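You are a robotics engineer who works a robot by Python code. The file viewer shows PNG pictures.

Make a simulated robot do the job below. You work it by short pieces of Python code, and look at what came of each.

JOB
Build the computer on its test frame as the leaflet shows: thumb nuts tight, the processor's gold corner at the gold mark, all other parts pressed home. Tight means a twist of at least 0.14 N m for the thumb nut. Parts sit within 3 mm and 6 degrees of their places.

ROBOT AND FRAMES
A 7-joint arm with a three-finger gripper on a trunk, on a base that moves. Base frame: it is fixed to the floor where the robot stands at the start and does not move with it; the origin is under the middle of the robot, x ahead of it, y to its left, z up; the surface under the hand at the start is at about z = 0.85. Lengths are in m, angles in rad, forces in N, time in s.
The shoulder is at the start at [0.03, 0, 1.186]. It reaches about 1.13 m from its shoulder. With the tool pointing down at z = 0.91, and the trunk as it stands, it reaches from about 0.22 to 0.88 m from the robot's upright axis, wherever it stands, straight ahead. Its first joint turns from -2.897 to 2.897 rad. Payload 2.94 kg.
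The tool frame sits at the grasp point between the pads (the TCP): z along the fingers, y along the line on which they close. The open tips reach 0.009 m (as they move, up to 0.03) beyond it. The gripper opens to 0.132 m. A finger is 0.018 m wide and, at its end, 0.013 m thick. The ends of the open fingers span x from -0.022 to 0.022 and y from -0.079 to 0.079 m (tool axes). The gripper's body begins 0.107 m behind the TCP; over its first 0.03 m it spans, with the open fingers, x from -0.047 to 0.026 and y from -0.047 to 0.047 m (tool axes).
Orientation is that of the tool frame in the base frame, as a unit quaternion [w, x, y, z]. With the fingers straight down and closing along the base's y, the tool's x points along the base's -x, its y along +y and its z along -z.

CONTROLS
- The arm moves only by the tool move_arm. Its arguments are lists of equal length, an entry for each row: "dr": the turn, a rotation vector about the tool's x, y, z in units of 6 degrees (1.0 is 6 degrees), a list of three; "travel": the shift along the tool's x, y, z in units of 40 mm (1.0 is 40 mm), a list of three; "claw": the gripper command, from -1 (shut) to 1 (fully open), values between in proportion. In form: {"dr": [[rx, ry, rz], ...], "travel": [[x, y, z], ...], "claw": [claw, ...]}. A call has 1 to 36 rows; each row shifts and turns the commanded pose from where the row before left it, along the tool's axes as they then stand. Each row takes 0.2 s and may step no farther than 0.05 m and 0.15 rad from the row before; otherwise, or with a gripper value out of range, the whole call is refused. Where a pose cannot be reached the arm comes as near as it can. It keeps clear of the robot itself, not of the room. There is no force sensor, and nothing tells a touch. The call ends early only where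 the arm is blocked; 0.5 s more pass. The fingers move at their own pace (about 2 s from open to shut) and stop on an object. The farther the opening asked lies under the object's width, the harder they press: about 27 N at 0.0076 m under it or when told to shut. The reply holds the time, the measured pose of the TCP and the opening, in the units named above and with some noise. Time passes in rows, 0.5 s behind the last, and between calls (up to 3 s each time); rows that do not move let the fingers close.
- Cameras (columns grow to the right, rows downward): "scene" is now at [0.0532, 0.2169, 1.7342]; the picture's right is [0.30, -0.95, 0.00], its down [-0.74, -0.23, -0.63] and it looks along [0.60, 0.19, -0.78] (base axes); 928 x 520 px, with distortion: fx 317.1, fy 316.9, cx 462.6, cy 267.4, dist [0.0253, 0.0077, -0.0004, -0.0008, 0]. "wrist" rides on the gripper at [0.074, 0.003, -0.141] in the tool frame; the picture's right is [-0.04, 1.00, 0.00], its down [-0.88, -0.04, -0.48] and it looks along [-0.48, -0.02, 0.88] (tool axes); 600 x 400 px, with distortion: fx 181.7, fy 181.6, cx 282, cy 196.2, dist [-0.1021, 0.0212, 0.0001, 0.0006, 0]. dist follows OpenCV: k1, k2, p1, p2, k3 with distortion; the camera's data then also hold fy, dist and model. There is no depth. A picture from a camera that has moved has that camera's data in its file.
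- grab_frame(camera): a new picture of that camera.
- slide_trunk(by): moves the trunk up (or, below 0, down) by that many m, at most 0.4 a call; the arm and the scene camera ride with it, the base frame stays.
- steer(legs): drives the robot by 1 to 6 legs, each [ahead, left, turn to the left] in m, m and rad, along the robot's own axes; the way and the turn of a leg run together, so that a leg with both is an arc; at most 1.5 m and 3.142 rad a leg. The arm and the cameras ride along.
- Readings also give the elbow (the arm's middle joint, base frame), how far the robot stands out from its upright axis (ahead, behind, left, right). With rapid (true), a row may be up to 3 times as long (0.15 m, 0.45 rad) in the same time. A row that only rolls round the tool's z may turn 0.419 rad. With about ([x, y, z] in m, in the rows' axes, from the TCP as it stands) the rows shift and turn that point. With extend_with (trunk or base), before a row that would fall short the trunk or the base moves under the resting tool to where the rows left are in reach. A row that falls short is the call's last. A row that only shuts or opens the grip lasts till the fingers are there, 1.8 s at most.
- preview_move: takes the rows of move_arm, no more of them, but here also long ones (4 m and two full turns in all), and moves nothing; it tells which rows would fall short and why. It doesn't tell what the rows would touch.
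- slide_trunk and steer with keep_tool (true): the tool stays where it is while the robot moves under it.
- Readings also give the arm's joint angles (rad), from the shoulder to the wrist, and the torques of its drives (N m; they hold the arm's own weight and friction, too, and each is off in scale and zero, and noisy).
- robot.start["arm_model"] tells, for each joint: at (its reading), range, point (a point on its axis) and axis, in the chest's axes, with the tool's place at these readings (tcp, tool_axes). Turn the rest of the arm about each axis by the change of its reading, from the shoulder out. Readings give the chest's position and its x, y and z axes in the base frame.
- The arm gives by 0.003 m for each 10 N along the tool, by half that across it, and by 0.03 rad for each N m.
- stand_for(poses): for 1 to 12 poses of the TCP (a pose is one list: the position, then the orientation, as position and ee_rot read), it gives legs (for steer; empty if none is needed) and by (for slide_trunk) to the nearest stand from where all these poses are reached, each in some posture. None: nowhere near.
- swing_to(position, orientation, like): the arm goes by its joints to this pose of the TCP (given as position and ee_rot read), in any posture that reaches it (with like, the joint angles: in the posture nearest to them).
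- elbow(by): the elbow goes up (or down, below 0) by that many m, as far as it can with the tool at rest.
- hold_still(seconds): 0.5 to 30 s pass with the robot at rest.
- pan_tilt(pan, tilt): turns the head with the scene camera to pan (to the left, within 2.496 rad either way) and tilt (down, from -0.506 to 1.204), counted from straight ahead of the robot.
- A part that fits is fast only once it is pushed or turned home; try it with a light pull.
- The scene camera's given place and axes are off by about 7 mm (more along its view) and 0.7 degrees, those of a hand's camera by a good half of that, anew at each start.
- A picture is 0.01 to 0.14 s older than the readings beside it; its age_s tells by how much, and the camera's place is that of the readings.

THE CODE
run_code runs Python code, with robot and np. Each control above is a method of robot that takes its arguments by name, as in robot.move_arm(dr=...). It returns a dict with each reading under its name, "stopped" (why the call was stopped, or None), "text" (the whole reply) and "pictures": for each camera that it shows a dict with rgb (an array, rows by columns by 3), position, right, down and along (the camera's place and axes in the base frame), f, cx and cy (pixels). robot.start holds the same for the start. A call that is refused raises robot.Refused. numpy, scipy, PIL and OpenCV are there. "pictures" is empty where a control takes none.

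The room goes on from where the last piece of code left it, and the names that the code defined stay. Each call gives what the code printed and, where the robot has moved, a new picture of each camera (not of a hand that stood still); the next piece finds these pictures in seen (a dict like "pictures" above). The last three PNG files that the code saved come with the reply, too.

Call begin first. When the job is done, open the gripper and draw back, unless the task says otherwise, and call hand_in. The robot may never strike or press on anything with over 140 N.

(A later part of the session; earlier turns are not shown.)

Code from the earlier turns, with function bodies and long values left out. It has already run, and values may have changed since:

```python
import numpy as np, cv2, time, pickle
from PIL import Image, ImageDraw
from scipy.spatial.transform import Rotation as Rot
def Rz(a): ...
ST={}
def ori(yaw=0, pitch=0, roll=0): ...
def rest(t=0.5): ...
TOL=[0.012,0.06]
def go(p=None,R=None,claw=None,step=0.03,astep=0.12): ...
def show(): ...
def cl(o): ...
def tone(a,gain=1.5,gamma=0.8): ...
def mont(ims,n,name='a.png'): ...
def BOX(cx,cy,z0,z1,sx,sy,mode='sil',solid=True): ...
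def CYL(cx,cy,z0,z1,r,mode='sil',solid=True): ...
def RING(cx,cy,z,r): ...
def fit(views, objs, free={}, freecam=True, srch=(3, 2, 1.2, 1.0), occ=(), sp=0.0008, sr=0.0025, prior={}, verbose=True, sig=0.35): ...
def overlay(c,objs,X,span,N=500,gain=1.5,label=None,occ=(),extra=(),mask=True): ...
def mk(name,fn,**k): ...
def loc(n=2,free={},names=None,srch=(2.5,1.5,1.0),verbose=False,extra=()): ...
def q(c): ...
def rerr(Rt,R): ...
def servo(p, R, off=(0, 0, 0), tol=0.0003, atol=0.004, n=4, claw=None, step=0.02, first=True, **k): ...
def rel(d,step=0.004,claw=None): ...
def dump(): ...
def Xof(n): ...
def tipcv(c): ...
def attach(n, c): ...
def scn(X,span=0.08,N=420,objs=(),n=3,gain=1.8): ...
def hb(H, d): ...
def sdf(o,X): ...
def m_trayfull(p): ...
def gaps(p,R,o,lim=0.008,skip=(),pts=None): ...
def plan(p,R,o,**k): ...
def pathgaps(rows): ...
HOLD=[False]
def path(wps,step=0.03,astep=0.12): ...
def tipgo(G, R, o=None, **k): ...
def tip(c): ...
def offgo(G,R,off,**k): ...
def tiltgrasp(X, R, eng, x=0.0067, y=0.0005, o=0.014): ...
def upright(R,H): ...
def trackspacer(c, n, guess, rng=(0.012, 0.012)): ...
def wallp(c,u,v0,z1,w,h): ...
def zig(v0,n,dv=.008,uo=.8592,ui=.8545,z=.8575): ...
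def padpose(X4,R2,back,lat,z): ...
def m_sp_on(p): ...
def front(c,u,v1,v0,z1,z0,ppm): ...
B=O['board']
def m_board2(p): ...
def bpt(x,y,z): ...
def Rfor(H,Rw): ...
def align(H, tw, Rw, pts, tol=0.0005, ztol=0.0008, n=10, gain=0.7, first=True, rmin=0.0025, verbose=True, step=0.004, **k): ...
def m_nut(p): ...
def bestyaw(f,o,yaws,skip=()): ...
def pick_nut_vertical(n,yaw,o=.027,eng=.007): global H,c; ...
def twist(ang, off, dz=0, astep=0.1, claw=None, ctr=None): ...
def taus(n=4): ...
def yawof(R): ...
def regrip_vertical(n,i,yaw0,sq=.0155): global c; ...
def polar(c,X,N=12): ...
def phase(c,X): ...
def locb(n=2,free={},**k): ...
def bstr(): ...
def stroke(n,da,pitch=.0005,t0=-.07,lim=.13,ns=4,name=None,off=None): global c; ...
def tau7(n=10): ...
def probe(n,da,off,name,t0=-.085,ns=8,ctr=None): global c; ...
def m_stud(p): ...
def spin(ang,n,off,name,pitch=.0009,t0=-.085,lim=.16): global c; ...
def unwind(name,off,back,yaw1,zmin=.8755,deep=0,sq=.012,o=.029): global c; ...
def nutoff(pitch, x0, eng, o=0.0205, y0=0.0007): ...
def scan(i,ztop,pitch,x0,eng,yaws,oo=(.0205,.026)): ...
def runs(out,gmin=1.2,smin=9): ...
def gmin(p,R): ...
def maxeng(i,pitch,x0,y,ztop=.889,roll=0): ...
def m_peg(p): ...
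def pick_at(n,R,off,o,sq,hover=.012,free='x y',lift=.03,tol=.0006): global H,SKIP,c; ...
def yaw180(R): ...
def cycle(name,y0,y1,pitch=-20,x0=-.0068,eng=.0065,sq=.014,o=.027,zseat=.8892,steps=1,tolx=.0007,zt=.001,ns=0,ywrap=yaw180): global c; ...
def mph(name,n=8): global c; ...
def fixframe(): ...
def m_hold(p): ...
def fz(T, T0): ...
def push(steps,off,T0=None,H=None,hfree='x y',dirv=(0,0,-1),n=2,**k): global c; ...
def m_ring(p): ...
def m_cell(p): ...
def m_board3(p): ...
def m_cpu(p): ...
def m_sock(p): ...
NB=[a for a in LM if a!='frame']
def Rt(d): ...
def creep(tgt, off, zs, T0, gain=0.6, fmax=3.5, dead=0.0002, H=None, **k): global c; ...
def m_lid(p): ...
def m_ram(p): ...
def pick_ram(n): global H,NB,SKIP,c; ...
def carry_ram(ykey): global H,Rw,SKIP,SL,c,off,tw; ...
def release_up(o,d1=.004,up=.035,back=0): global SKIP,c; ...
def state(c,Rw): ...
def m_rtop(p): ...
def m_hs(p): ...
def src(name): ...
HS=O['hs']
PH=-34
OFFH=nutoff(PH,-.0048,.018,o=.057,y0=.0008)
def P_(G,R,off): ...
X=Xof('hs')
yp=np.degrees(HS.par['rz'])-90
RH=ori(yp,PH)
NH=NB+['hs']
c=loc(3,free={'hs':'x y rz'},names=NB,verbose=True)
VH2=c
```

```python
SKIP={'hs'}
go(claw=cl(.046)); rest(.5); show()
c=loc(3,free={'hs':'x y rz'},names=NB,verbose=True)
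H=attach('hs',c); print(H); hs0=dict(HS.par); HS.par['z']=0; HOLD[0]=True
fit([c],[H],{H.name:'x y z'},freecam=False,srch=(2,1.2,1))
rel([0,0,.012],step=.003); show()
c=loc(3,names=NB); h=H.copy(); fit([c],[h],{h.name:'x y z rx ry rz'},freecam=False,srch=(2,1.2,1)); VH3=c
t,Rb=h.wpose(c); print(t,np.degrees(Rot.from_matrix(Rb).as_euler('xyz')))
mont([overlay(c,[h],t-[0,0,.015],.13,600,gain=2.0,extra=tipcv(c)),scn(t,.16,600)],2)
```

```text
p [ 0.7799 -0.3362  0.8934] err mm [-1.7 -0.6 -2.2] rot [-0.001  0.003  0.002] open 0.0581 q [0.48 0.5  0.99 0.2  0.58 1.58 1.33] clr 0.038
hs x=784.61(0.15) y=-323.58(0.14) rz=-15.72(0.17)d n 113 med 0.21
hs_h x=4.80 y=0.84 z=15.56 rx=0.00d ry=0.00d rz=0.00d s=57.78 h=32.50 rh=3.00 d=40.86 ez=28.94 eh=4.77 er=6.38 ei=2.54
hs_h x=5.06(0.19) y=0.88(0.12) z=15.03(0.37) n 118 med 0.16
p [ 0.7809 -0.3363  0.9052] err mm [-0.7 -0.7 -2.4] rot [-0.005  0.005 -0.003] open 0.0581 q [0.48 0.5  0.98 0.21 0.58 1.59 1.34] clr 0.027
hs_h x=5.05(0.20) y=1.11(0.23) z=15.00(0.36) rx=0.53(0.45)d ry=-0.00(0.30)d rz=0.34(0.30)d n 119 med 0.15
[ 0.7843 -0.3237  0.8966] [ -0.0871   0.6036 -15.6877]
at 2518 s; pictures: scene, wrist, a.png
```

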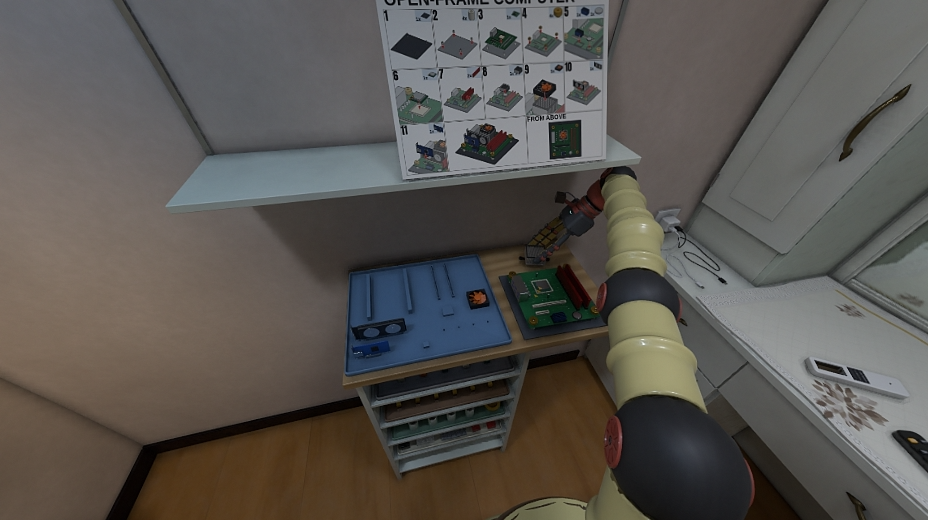

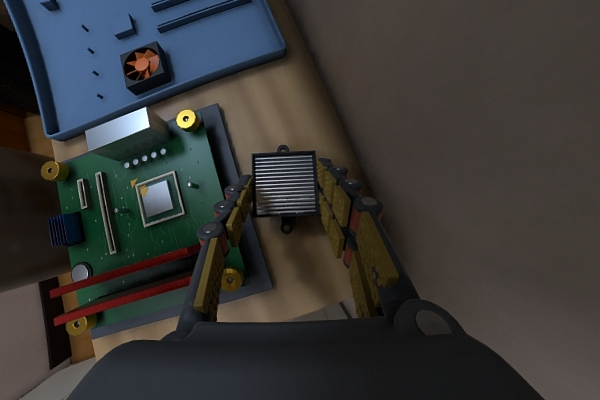

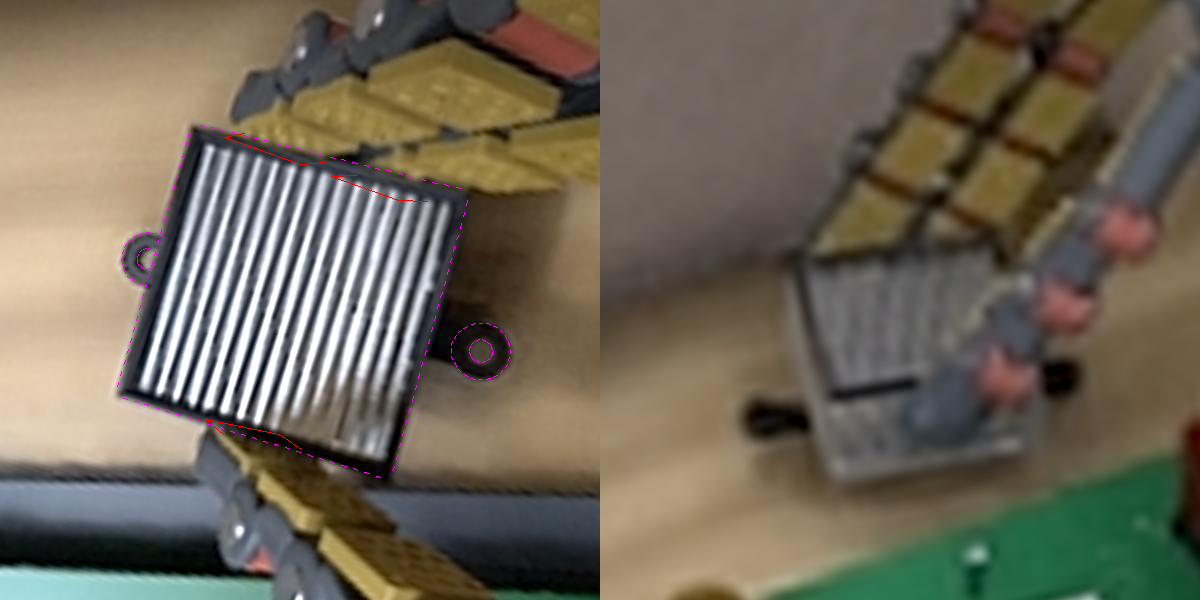

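```python
SKIP=set()
def solidpts(o,d=.004):
    P=[]
    for g in o.fn(o.par):
        if g[0]=='box':
            _,cx,cy,z0,z1,sx,sy=g[:7]
            xs=np.linspace(-sx/2,sx/2,max(2,int(sx/d)+2)); ys=np.linspace(-sy/2,sy/2,max(2,int(sy/d)+2)); zs=np.linspace(z0,z1,max(2,int((z1-z0)/d)+2))
            G=np.array([(cx+x,cy+y,z) for x in xs for y in ys for z in zs if x in(xs[0],xs[-1]) or y in(ys[0],ys[-1]) or z in(zs[0],zs[-1])]); P.append(G)
        elif g[0]=='cyl':
            _,cx,cy,z0,z1,r=g[:6]; P.append(np.array([(cx+r*np.cos(a),cy+r*np.sin(a),z) for a in np.linspace(0,6.28,16) for z in(z0,z1)]))
    t,R=o.pose(); return t+np.vstack(P)@R.T
HP=solidpts(H); off=hb(H,0)
for rz_ in(-15.7,-35,-55,-75,-90.2):
    R_=Rfor(H,Rz(np.radians(rz_))); p_=P_([.7845,-.3237,.8966],R_,off)
    print(rz_,gaps(p_,R_,.058,lim=.02,pts=HP),end=' '); plan(p_,R_,.058,lim=.02)
RHS=Rz(B.par['rz']-np.pi/2); R_=Rfor(H,RHS); SK=bpt(B.par['skx'],B.par['sky'],0); print(SK,B)
for G in ([.7845,-.3237,.92],[.7845,-.3237,.935],[.76,-.31,.935],[.72,-.295,.935],[.68,-.295,.935],[SK[0],SK[1],.935],[SK[0],SK[1],.917]):
    p_=P_(G,R_,off); print(G,gaps(p_,R_,.058,lim=.02,pts=HP),end=' '); plan(p_,R_,.058,lim=.02)
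```

```text
-15.7 {'table': 12.9, 'frame': 11.9} gaps {'table': 19.0, 'frame': 19.7} shelf 0.028 q [0.47 0.51 0.96 0.2  0.58 1.59 1.34]
-35 {'table': 12.9, 'frame': 8.8} gaps {'table': 19.0} shelf 0.030 q [0.48 0.25 1.2  0.3  0.61 1.35 1.58]
-55 {'table': 12.9, 'frame': 8.0} gaps {'table': 19.0} shelf 0.034 q [0.45 0.01 1.39 0.38 0.58 1.1  1.88]
-75 {'table': 12.9, 'frame': 6.3, 'board': 17.8} gaps {'table': 19.0} shelf 0.044 q [ 0.39 -0.17  1.51  0.47  0.45  0.88  2.28]
-90.2 {'table': 12.9, 'frame': 6.3, 'board': 16.4} gaps {'table': 19.0} shelf 0.046 q [ 0.32 -0.24  1.49  0.6   0.26  0.73  2.67]
[ 0.6571 -0.2945  0.8753] board x=626.94 y=-308.48 z=875.30 rx=0.00d ry=0.00d rz=-0.09d s=189.97 t=2.00 d=82.03 rh=3.00 iox=22.06 ioy=83.59 ioh=33.83 iosx=67.45 iosy=22.34 skx=30.15 sky=14.01 skh=4.80 sks=46.54 ax=-33.75 ay=20.06 slh=6.13 slw=7.19 al=90.95 bx=-57.82 by=48.55 bl=34.04 r1y=-45.07 r2y=-68.16 rx_=0.19 rah=5.53 rl=135.99 rw=7.26 cx=-81.81 cy=15.03 ch=2.43 csx=22.90 csy=34.83 ex=-81.80 ey=-35.02 eh=1.32 er=12.56 pd=41.06 ph=14.41 pr=2.39 tx=-0.87 ty=45.46 ts=9.45 nuts=1000.00
[0.7845, -0.3237, 0.92] {'board': 18.9} gaps {} shelf 0.028 q [ 0.32 -0.25  1.47  0.59  0.25  0.77  2.69]
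[0.7845, -0.3237, 0.935] {} gaps {} shelf 0.018 q [ 0.32 -0.25  1.45  0.58  0.25  0.79  2.7 ]
[0.76, -0.31, 0.935] {} gaps {} shelf 0.039 q [ 0.31 -0.37  1.53  0.64  0.24  0.78  2.71]
[0.72, -0.295, 0.935] {'board': 12.8} gaps {'board': 16.3} shelf 0.054 q [ 0.31 -0.55  1.62  0.73  0.24  0.78  2.71]
[0.68, -0.295, 0.935] {'board': 12.8} gaps {'board': 14.3} shelf 0.059 q [ 0.34 -0.72  1.7   0.82  0.26  0.79  2.68]
[np.float64(0.6571050966372819), np.float64(-0.29451214442941265), 0.935] {'board': 12.2} gaps {'board': 14.8} shelf 0.071 q [ 0.35 -0.81  1.71  0.89  0.27  0.79  2.65]
[np.float64(0.6571050966372819), np.float64(-0.29451214442941265), 0.917] {'board': 0.9} gaps {'board': 7.8} shelf 0.086 q [ 0.35 -0.81  1.73  0.91  0.28  0.76  2.64]
at 2518 s; pictures: none, as the robot has not moved
```

```python
ST['bp']=ST['cp']-c['p']; ST['ba']=rerr(ST['cR'],c['R'])
rel([0,0,.005],step=.004)
twist(-40,off,astep=.08); show()
twist(-34.4,off,astep=.08); show()
offgo([.78,-.3237,.925],R_,off,step=.01); show()
offgo([.76,-.31,.937],R_,off,step=.01); show()
offgo([.72,-.295,.937],R_,off,step=.015)
offgo([SK[0],SK[1],.937],R_,off,step=.015); show()
c=locb(3); print(bstr(),q(c)); h=H.copy(); fit([c],[h],{h.name:'x y z rx ry rz'},freecam=False,srch=(2,1.2,1)); VH4=c
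t,Rb=h.wpose(c); print(t,np.degrees(Rot.from_matrix(Rb).as_euler('xyz')))
mont([overlay(c,[h,B],t-[0,0,.025],.13,800,gain=1.8,extra=tipcv(c))],1)
```

```text
p [ 0.7739 -0.3292  0.9095] err mm [-1.   0.8 -3.1] rot [-0.    -0.001  0.   ] open 0.0581 q [0.45 0.   1.33 0.48 0.59 1.08 1.86] clr 0.032
p [ 0.7737 -0.3226  0.9093] err mm [ 0.5  0.2 -3.3] rot [-0.001 -0.002  0.002] open 0.0581 q [ 0.33 -0.22  1.39  0.72  0.3   0.69  2.63] clr 0.044
p [ 0.7682 -0.3231  0.9319] err mm [-1.  -0.3 -4.1] rot [-0.005 -0.005  0.001] open 0.0581 q [ 0.33 -0.24  1.36  0.73  0.28  0.74  2.65] clr 0.030
p [ 0.7482 -0.3087  0.9459] err mm [-1.   0.4 -2.1] rot [-0.003  0.003  0.003] open 0.0581 q [ 0.32 -0.33  1.37  0.78  0.26  0.76  2.68] clr 0.037
p [ 0.6463 -0.2927  0.9454] err mm [-0.   0.9 -2.6] rot [-0.003  0.003  0.003] open 0.0581 q [ 0.36 -0.69  1.46  1.08  0.3   0.74  2.61] clr 0.069
B 626.6 -308.6 -0.06 fan:157/0.11 board:478/0.21
hs_h x=4.85(0.24) y=1.70(0.28) z=15.40(0.40) rx=1.70(0.55)d ry=0.18(0.33)d rz=1.09(0.32)d n 118 med 0.22
[ 0.6583 -0.2939  0.9352] [  0.0364   2.1007 -89.7067]
at 2529 s; pictures: scene, wrist, a.png
```

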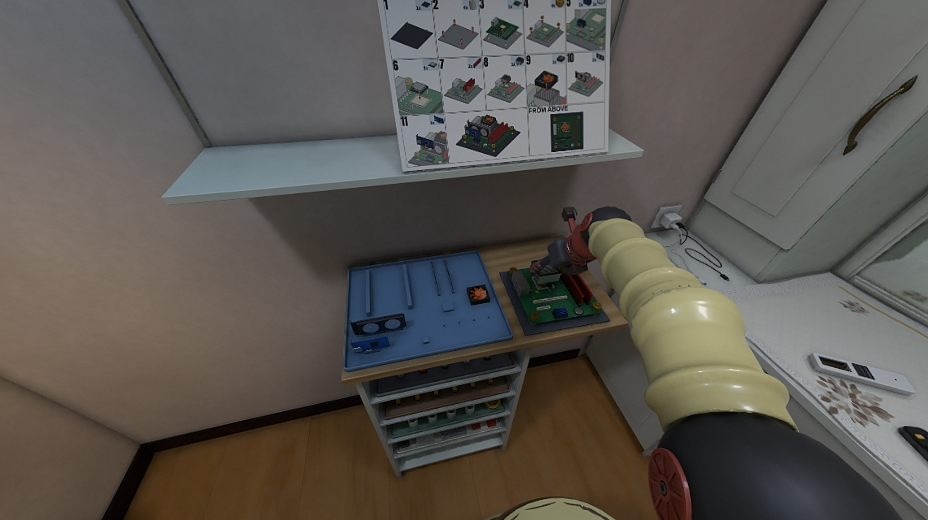

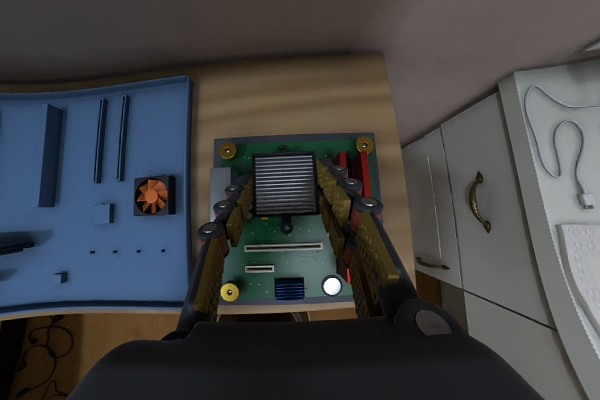

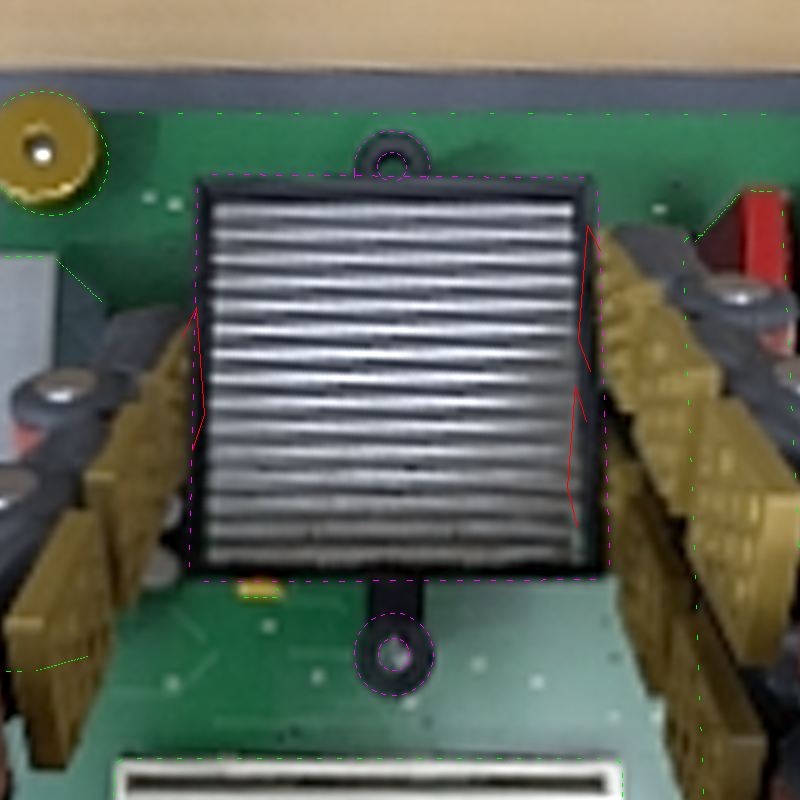

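```python
def crop(c,x0,y0,w,h,k=6,gain=1.8):
    a=np.asarray(c['rgb'],np.float32); M=np.array([[1/k,0,x0],[0,1/k,y0]],np.float32)
    return tone(cv2.warpAffine(a,M,(w*k,h*k),flags=cv2.INTER_CUBIC|cv2.WARP_INVERSE_MAP),gain)
ims=[]
for v,g in((VH2,2.2),(VH3,2.2),(VH4,1.8)):
    im=Image.fromarray(crop(v,245,138,80,102,7,g)); d=ImageDraw.Draw(im)
    for x in range(0,560,70): d.line([(x,0),(x,10)],fill='yellow')
    for x,y in((283.3,149.3),(286.5,228.8),(253,153),(316,152),(255,216),(319,215)):
        a,b=(x-245)*7,(y-138)*7; d.line([(a-5,b),(a+5,b)],fill='red'); d.line([(a,b-5),(a,b+5)],fill='red')
    ims.append(np.asarray(im))
mont(ims,3)
g=lambda v: cv2.cvtColor(np.asarray(v['rgb'],np.float32),cv2.COLOR_RGB2GRAY)
for (x0,y0,w,h_) in((250,150,20,20),(298,150,18,20),(252,198,20,20),(300,198,18,20)):
    A=cv2.resize(g(VH3)[y0:y0+h_,x0:x0+w],None,fx=8,fy=8,interpolation=cv2.INTER_CUBIC); Bb=cv2.resize(g(VH4)[y0-2:y0+h_+2,x0-2:x0+w+2],None,fx=8,fy=8,interpolation=cv2.INTER_CUBIC)
    r=cv2.matchTemplate(Bb,A,cv2.TM_CCOEFF_NORMED); _,mx,_,l=cv2.minMaxLoc(r); print(np.array(l)/8-2,round(mx,2))
```

```text
[-0.25  0.  ] 0.86
[0. 0.] 0.95
[-0.125 -0.125] 0.77
[-2.    0.25] 0.63
at 2529 s; pictures: a.png
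```

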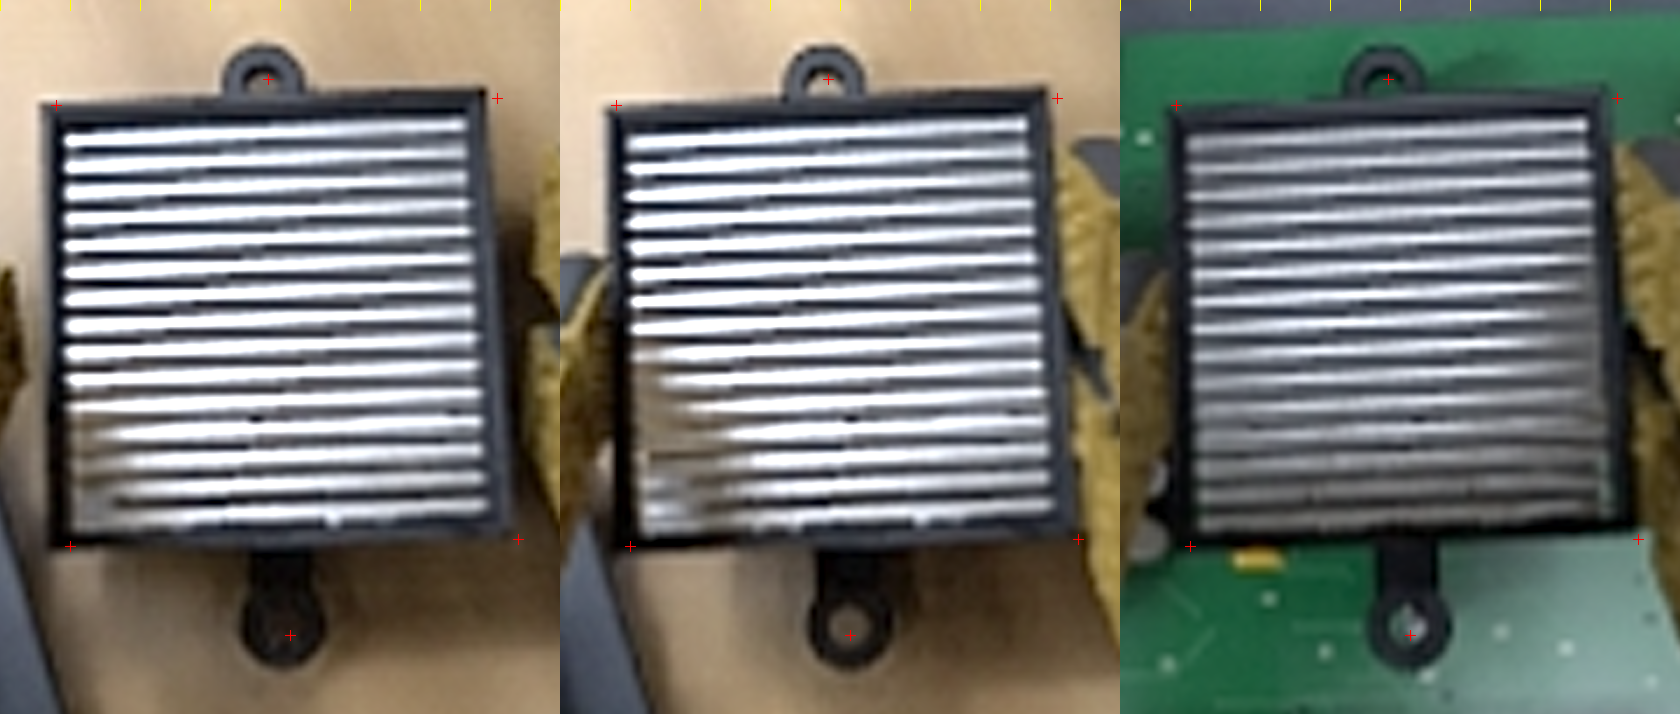

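```python
H0=H.copy(); H=H0.copy(); fit([VH3],[H],{H.name:'x y rz rx'},freecam=False,srch=(2,1.2,1),prior={(H.name,'rx'):.005})
def m_ear(p): return [CYL(0,0,-p['eh'],0,p['er'],'sil'),RING(0,0,0,p['ei'])]
def earfit(H,v,verbose=False):
    out=[]
    t,R=H.pose()
    for sg in(1,-1):
        e=mk('ear',m_ear,x=0,y=0,z=0,eh=4.4,er=6.38,ei=2.6); e.hand=True; e.R0=R.copy()
        X0=t+R@[0,sg*H.par['d'],-H.par['ez']]; e.par.update(x=X0[0],y=X0[1],z=X0[2])
        body=H.copy('body'); body.fn=lambda p:[BOX(0,0,-p['h'],0,p['s'],p['s'],'none'),BOX(0,0,-p['h'],-p['ez'],.009,2*(p['d']-.005),'none')]
        fit([v],[e],{'ear':'x y'},freecam=False,srch=(1.5,1,1),occ=[body],verbose=verbose)
        X1=e.pose()[0]; Cc=(v['position']-v['p'])@v['R']; d=X1-Cc; X1=Cc+d*((X0-Cc)@R[:,2])/(d@R[:,2])
        out.append((X1-X0)@R)
    return np.array(out)
for v in(VH3,VH4): print(np.round(earfit(H,v)*1000,2))
off=hb(H,0); ST['bp']=ST['cp']-c['p']; ST['ba']=rerr(ST['cR'],c['R'])
R_=Rfor(H,RHS); G=np.array([SK[0]-.006,SK[1]+.010,.934]); p_=P_(G,R_,off); print(gaps(p_,R_,.058,lim=.02,pts=HP),gaps(p_,R_,.058,lim=.02))
offgo(G,R_,off,step=.005); c=locb(4); print(bstr(),q(c)); VH5=c
print(np.round(earfit(H,c)*1000,2))
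ims=[overlay(c,[H,B],bpt(B.par['skx']+sg*B.par['pd'],B.par['sky'],.0144),.035,600,gain=2.0,extra=[(bpt(B.par['skx']+sg*B.par['pd'],B.par['sky'],.0144)[None],'red')]) for sg in(1,-1)]
mont(ims,2)
```

```text
hs_h x=5.04(0.09) y=0.91(0.16) rz=0.11(0.22)d rx=0.10(0.25)d n 121 med 0.16
[[-0.14  0.18 -0.  ]
 [ 0.04 -0.03  0.  ]]
[[-0.1   0.34 -0.  ]
 [-0.14 -0.12  0.  ]]
{'board': 10.9} {'board': 6.9}
B 626.5 -308.4 -0.12 fan:161/0.12 board:466/0.29
[[-0.03  0.37  0.  ]
 [-0.07  0.02 -0.  ]]
at 2530 s; pictures: scene, wrist, a.png
```

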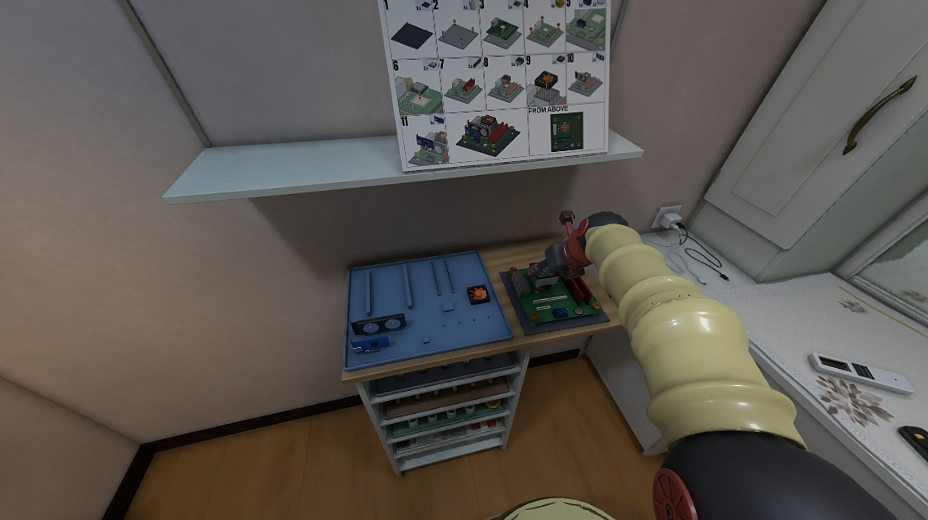

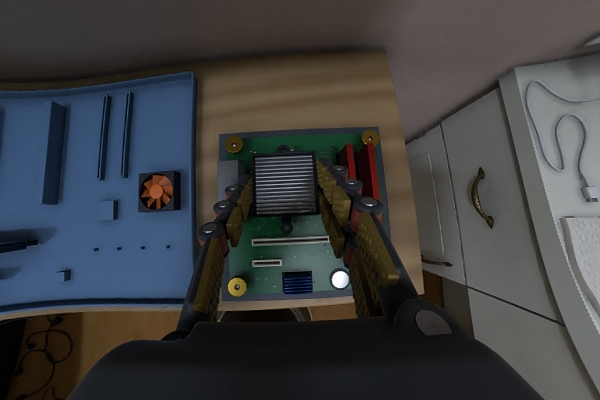

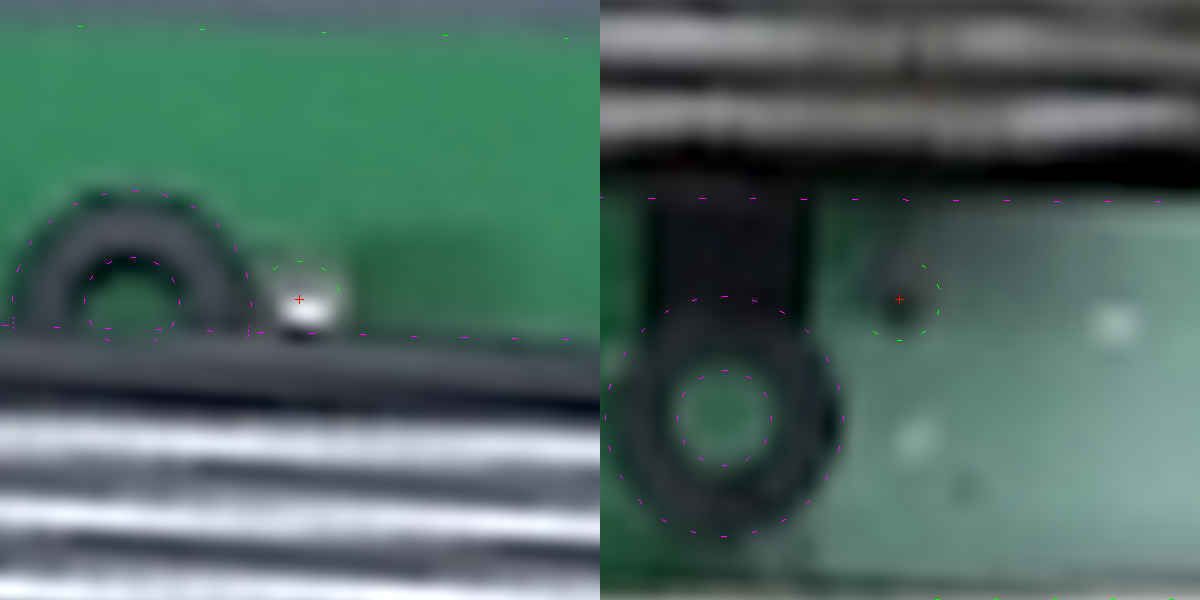

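```python
t,R=H.pose(); d=R@[-.00007,.00017,0]
for k,a in zip('xyz',d): H.par[k]+=a
off=hb(H,0); ST['bp']=ST['cp']-c['p']; ST['ba']=rerr(ST['cR'],c['R'])
SK=bpt(B.par['skx'],B.par['sky'],0); RHS=Rz(B.par['rz']-np.pi/2)
PTS=[[0,.041,-.0334],[0,-.041,-.0334],[.028,0,-.0334],[-.028,0,-.0334]]
c=align(H,np.array([SK[0],SK[1],.930]),RHS,PTS,tol=.0006,n=3,names=NB)
c=align(H,np.array([SK[0],SK[1],.9252]),RHS,PTS,tol=.0004,ztol=.0006,n=8,names=NB); show()
c=loc(4,names=NB)
ims=[overlay(c,[H,B],bpt(B.par['skx']+sg*B.par['pd'],B.par['sky'],.0144),.03,500,gain=2.0,extra=[(bpt(B.par['skx']+sg*B.par['pd'],B.par['sky'],.0144)[None],'red')]) for sg in(1,-1)]
mont(ims+[scn(SK+[0,0,.02],.14,500)],3)
```

```text
align [ 0.05 -0.7  -0.55] [-1.3  3.  -4.8] max xy 0.90 z 0.67
  align [-0.04  0.38 -0.26] [-2.9 -3.4  4.1] max xy 0.55 z 0.40
  align [ 0.15 -0.12  0.57] [ 3.6 -4.3 -0.5] max xy 0.20 z 0.74
  align [-0.31  0.6   0.38] [ 3.2 -2.8 -0.8] max xy 0.71 z 0.49
  align [0.13 0.   0.24] [-3.5  6.3 -0.6] max xy 0.15 z 0.50
p [ 0.6443 -0.2959  0.9341] err mm [-0.7 -1.  -3. ] rot [-0.003 -0.005 -0.004] open 0.0581 q [ 0.37 -0.7   1.48  1.11  0.32  0.7   2.59] clr 0.080
at 2534 s; pictures: scene, wrist, a.png
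```

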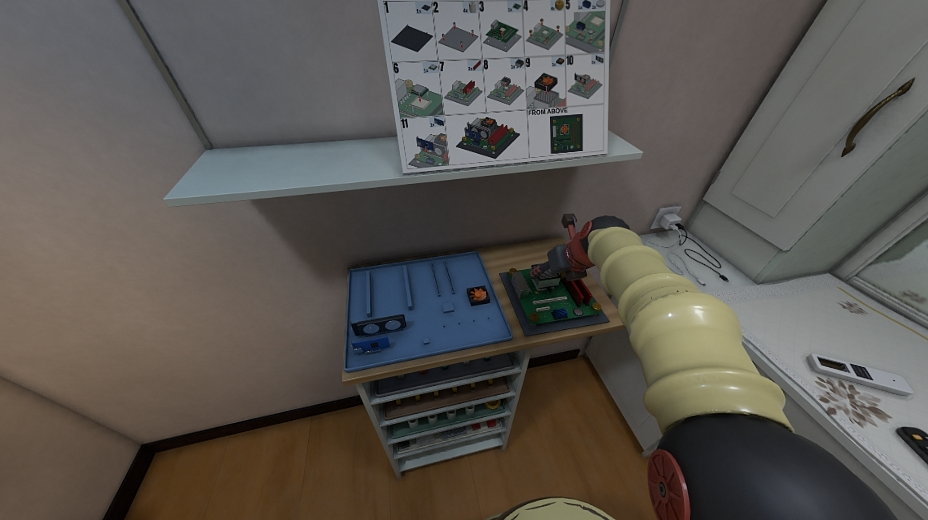

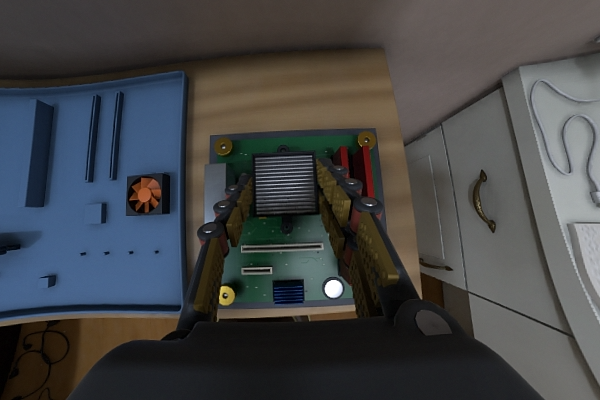

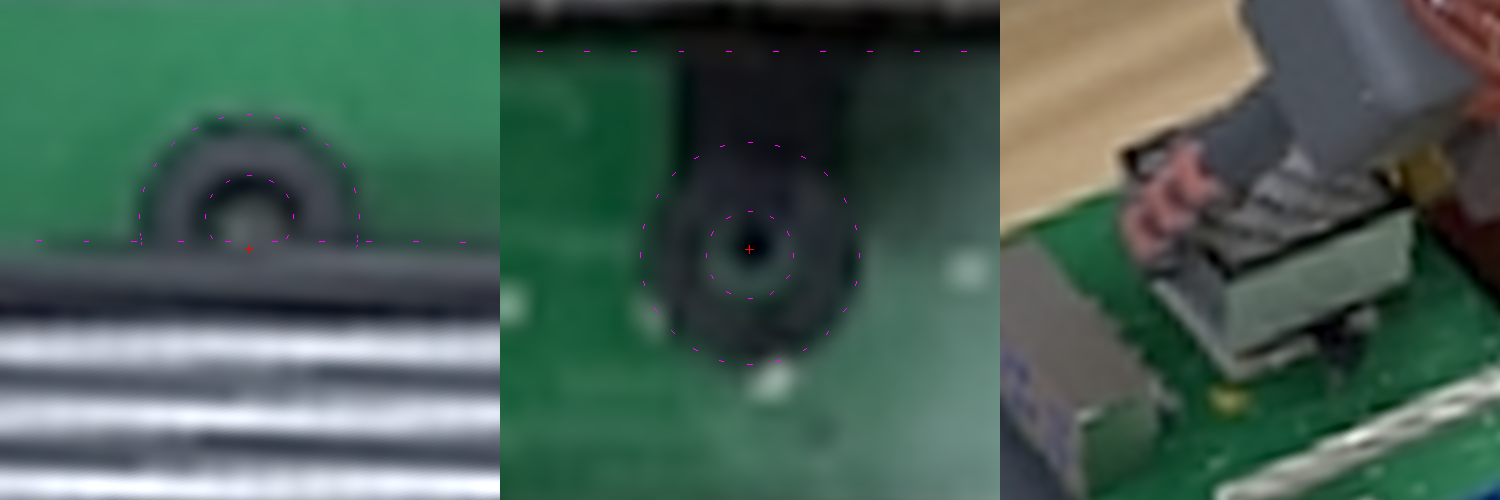

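```python
offb=hb(H,.0334); T0=taus(3); TOL[0]=.03; SKIP={'board'}
ok=creep(SK,offb,[.0012]*8,T0,fmax=5,H=H,names=NB); print(ok)
```

```text
err [0.19 0.45] z 890.94 F [-0.6 -1.   0.2] o 0.0581 [-0.03  0.12]
err [0.18 0.17] z 889.45 F [ 0.4  0.1 -0.5] o 0.0581 [-0.02  0.07]
err [0.39 0.4 ] z 888.30 F [ 0.8 -0.6 -1.1] o 0.0581 [0.01 0.21]
err [-0.13 -0.09] z 886.61 F [ 2.2 -0.3 -0.5] o 0.0581 [-0.04  0.08]
err [-0.05  0.12] z 885.33 F [ 0.4 -0.  -0.2] o 0.0581 [-0.03  0.06]
err [0.08 0.19] z 884.79 F [ 3.7 -1.8 -0.1] o 0.0581 [-0.03  0.07]
err [ 0.43 -0.14] z 884.89 F [ 2.3 -1.6  2.7] o 0.0581 [-0.05  0.13]
err [ 0.48 -0.13] z 884.93 F [ 1.3 -0.9  4.8] o 0.0581 [-0.04  0.13]
True
at 2539 s; pictures: scene, wrist
```

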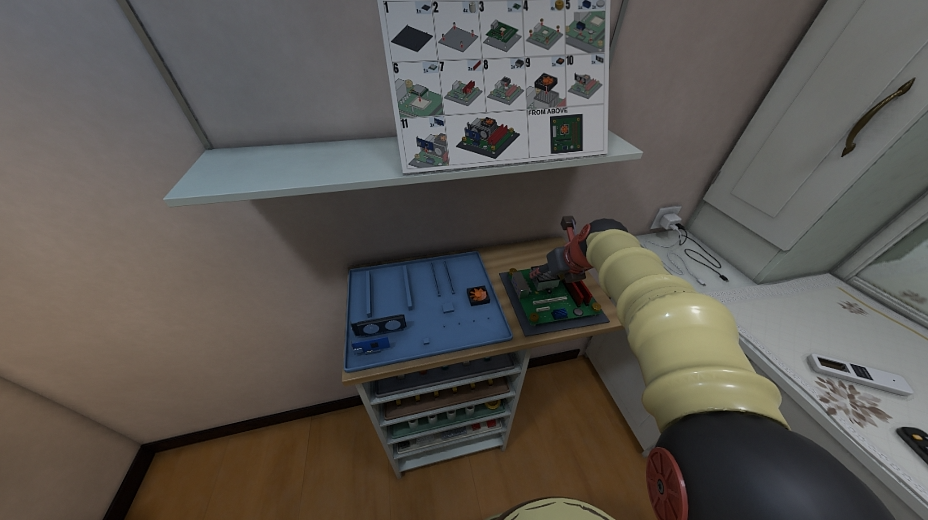

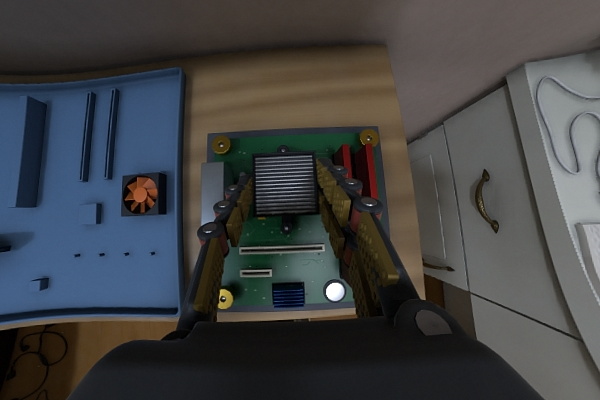

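```python
c=push([.0015,.0015,.0015,.0015],offb,T0,H,hfree='x y z',n=3,names=NB)
ims=[overlay(c,[H,B],bpt(B.par['skx']+sg*B.par['pd'],B.par['sky'],.0144),.03,500,gain=2.0,extra=[(bpt(B.par['skx']+sg*B.par['pd'],B.par['sky'],.0144)[None],'red')]) for sg in(1,-1)]
mont(ims+[scn(SK+[0,0,.02],.14,500)],3)
```

```text
cmd 1.5 [ 657.21 -294.55  884.96] F [ 1.7 -1.   7.6] o 0.0581 [-0.32  0.17  0.59]
cmd 3.0 [ 657.23 -294.56  884.93] F [ 1.4 -0.8  8.6] o 0.0581 [-0.38  0.17  0.69]
cmd 4.5 [ 657.26 -294.56  884.94] F [ 0.8 -1.  10.9] o 0.0581 [-0.43  0.18  0.82]
cmd 6.0 [ 657.37 -294.59  884.83] F [-0.1 -1.  14. ] o 0.0581 [-0.49  0.14  1.09]
at 2540 s; pictures: scene, wrist, a.png
```

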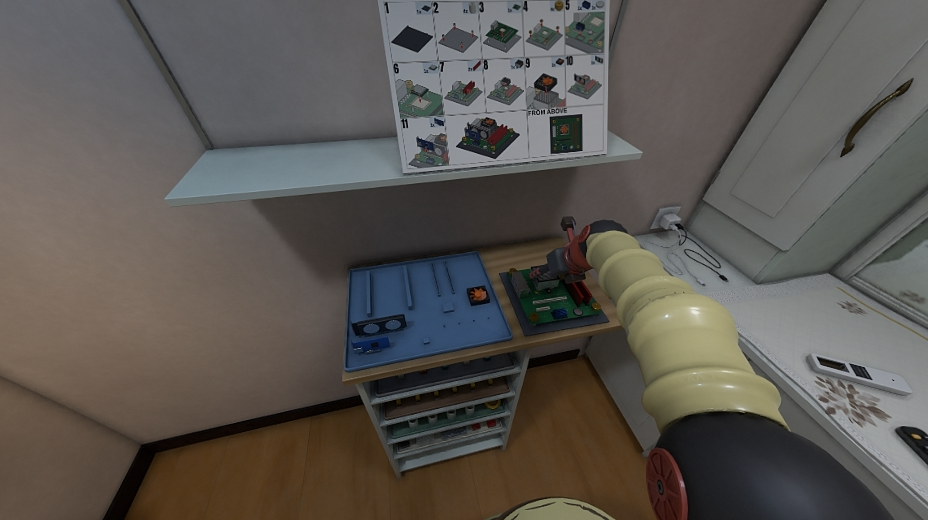

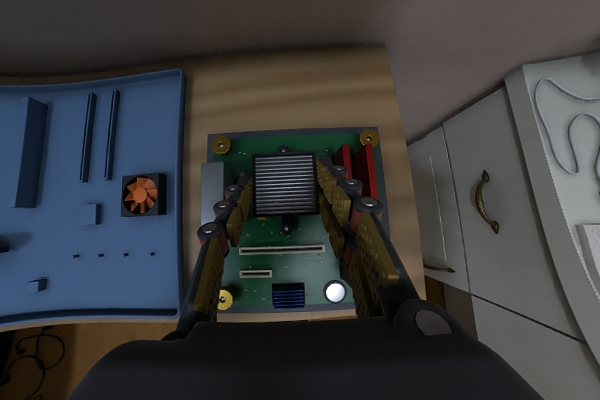

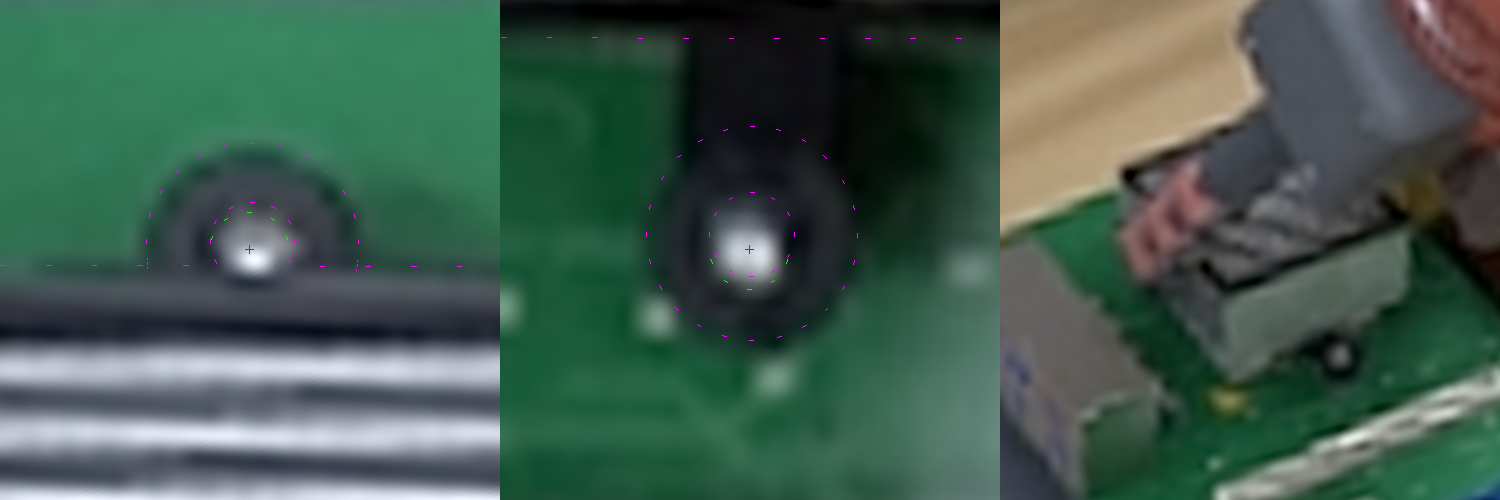

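```python
c=push([.0015,.0015],offb,T0,H,hfree='x y z',n=3,names=NB)
print('pull')
tot=0
for d in [.004,.004,.003,.002,.0015,.0015,.001,.001,.001,.001]:
    rel([0,0,d],step=.003); tot+=d; T=ST['tau'].copy(); h=H.copy(); c=loc(3,free={h.name:'x y z'},extra=[h],names=NB); F=fz(T,T0)
    t,Rb=h.wpose(c); print('%.1f'%(tot*1000),np.round((c['p']+c['R']@offb)*1000,2),'top',np.round(t*1000,2),'F',np.round(F,1))
    if F[2]<-5.5 or (c['p']+c['R']@offb)[2]>.8865: break
```

```text
cmd 1.5 [ 657.43 -294.57  884.85] F [ 0.7 -0.4 14.8] o 0.0581 [-0.58  0.07  1.15]
cmd 3.0 [ 657.53 -294.56  884.78] F [ 0.3 -0.5 17.6] o 0.0581 [-0.61  0.05  1.22]
pull
4.0 [ 657.57 -294.56  884.74] top [ 657.06 -294.54  916.53] F [ 0.8 -1.1 12.2]
8.0 [ 657.56 -294.58  884.7 ] top [ 657.17 -294.62  916.22] F [4.2 0.8 5.8]
11.0 [ 657.51 -294.6   884.79] top [ 657.2  -294.78  916.64] F [ 3.6 -1.1  2. ]
13.0 [ 657.34 -294.58  884.81] top [ 657.04 -294.69  917.09] F [ 4.7 -1.8 -2.3]
14.5 [ 657.28 -294.57  884.84] top [ 657.04 -294.55  917.34] F [ 5.5 -1.9 -4.6]
16.0 [ 657.26 -294.6   884.84] top [ 657.03 -294.74  917.58] F [ 5.5 -2.4 -6.6]
at 2544 s; pictures: scene, wrist
```

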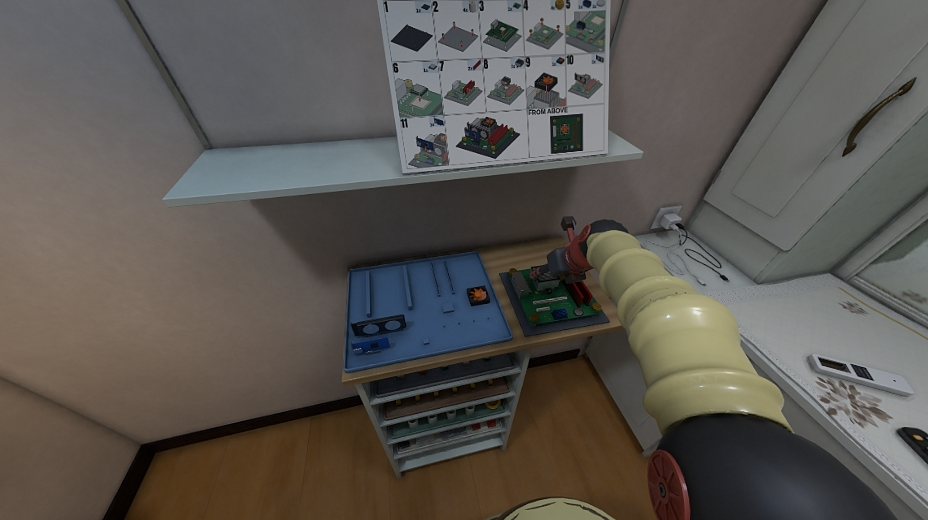

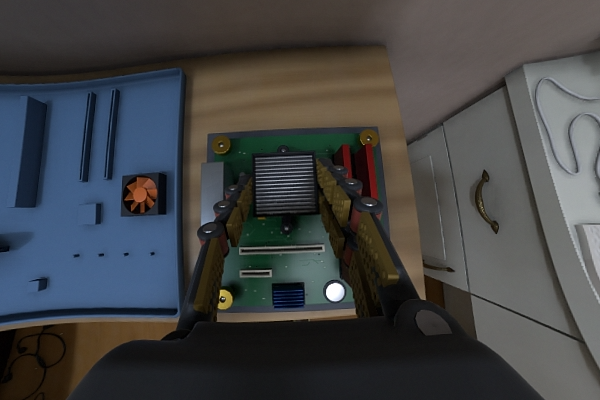

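```python
c=push([.005,.004,.004,.003],offb,T0,H,hfree='x y z',n=2,names=NB)
c=push([-.005,-.004],offb,T0,H,hfree='x y z',n=2,names=NB)
print(gaps(c['p'],c['R'],.064,lim=.02))
release_up(.064,d1=.005,up=.040); show(); print(bstr())
HS.par.update(x=SK[0],y=SK[1],z=.917,rz=B.par['rz']-np.pi/2)
c=loc(4,free={'hs':'x y z rz'},names=NB,verbose=True); VH6=c
mont([overlay(c,[HS,B],Xof('hs')-[0,0,.02],.13,700,gain=1.8),scn(SK+[0,0,.02],.2,700)],2)
```

```text
cmd 5.0 [ 657.23 -294.58  884.87] F [ 3.3 -1.8  1.3] o 0.0581 [-0.22  0.13  0.42]
cmd 9.0 [ 657.23 -294.58  884.87] F [ 2.3 -1.5  7. ] o 0.0581 [-0.33  0.11  0.66]
cmd 13.0 [ 657.4  -294.57  884.73] F [ 1.3 -1.4 14.9] o 0.0581 [-0.36  0.07  0.87]
cmd 16.0 [ 657.46 -294.57  884.71] F [ 0.6 -0.6 17.4] o 0.0581 [-0.77  0.18  1.74]
cmd -5.0 [ 657.52 -294.55  884.71] F [ 2.2 -1.8  9.1] o 0.0581 [-0.69  0.11  1.42]
cmd -9.0 [ 657.52 -294.58  884.69] F [ 3.2 -1.5  3.9] o 0.0581 [-0.62  0.08  1.29]
{'board': 5.1}
p [ 0.644  -0.2952  0.9698] err mm [0. 0. 0.] rot [0. 0. 0.] open 0.0645 q [ 0.37 -0.67  1.4   1.1   0.3   0.77  2.62] clr 0.055
B 627.0 -308.3 -0.01
hs x=656.67(0.19) y=-294.93(0.14) z=914.20(0.62) rz=-90.11(0.23)d n 143 med 0.20
at 2552 s; pictures: scene, wrist, a.png
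```

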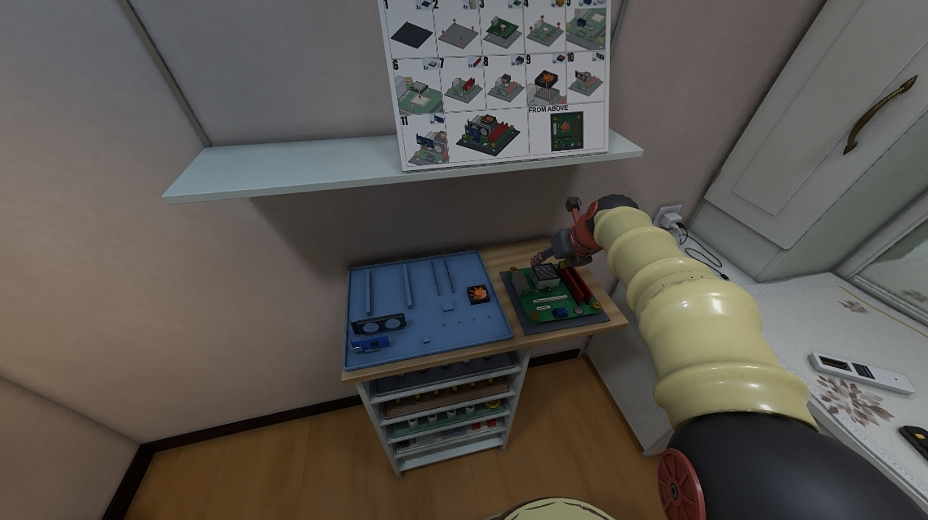

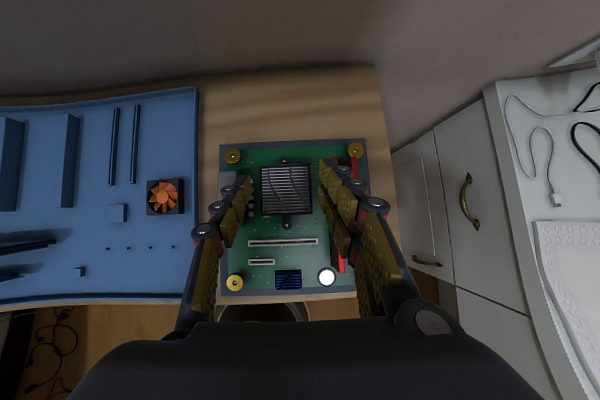

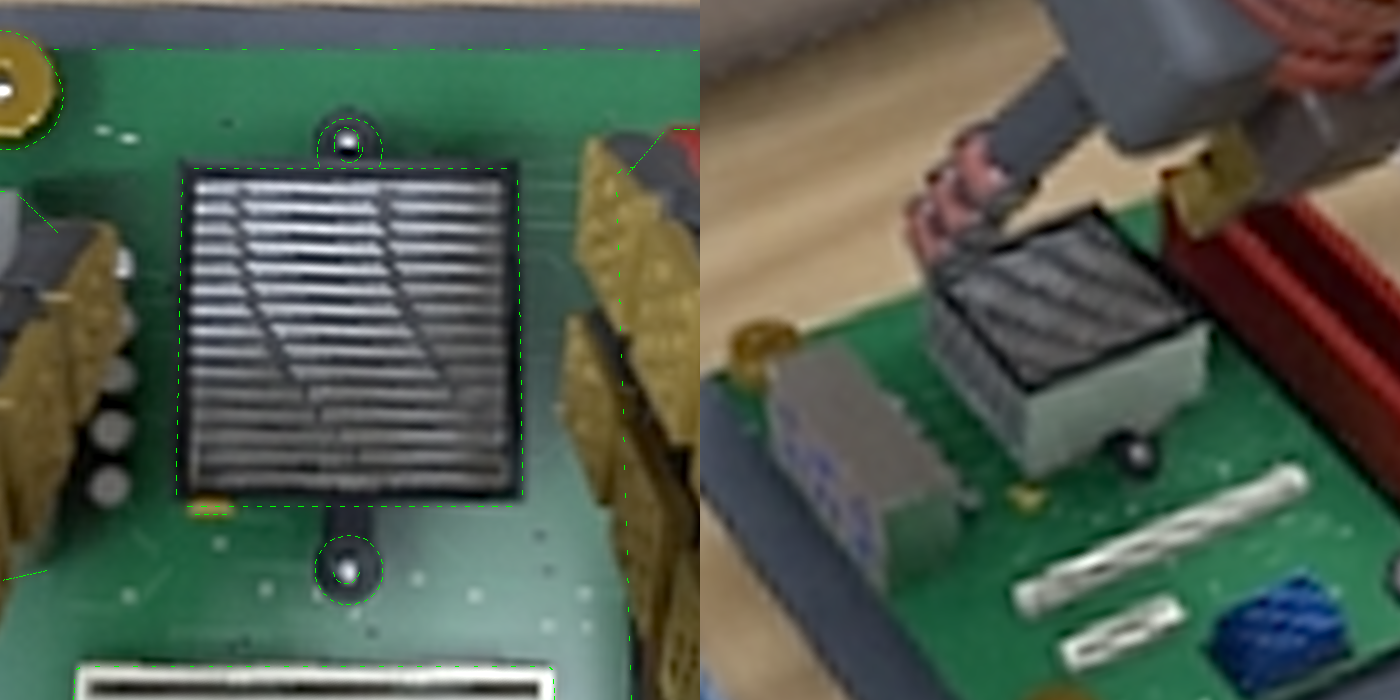

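```python
dump()
HS.par.update(x=SK[0],y=SK[1],z=.917,rz=B.par['rz']-np.pi/2)
VR=[VH6]
for G,y,pt in (([.645,-.295,.975],-180,-13),([.64,-.295,.965],-135,-16),([.625,-.27,.97],-178,-14)):
    R_=ori(y,pt); plan(np.array(G),R_,.085,lim=.02)
go(np.array([.645,-.295,.975])+ST['bp'],ori(-180,-13),cl(.085),step=.01); show()
c=loc(5,names=NB); VR.append(c); print(q(c))
go(np.array([.64,-.295,.968])+ST['bp'],ori(-130,-17),step=.01); show()
c=loc(5,names=NB); VR.append(c); print(q(c))
mont([overlay(v,[HS],Xof('hs')-[0,0,.005],.09,600,gain=1.8) for v in VR],3)
```

```text
gaps {} shelf 0.031 q [ 0.3  -0.31  1.17  0.9   0.07  1.17  2.81]
gaps {'hs': 19.6} shelf 0.034 q [ 0.39 -0.27  1.23  0.78  0.27  1.3   1.9 ]
gaps {} shelf 0.035 q [ 0.27 -0.42  1.21  0.99  0.08  1.13  2.8 ]
p [ 0.6467 -0.297   0.9734] err mm [ 1.2 -0.1 -1.7] rot [-0.002 -0.005 -0.001] open 0.0852 q [ 0.31 -0.33  1.17  0.91  0.08  1.17  2.81] clr 0.032
fan:160/0.13 board:559/0.24
p [ 0.6406 -0.2977  0.9694] err mm [ 0.1 -0.8  1.3] rot [-0.002 -0.006  0.006] open 0.0852 q [ 0.41 -0.24  1.13  0.86  0.3   1.3   1.78] clr 0.033
fan:158/0.11 board:501/0.23
at 2556 s; pictures: scene, wrist, a.png
```

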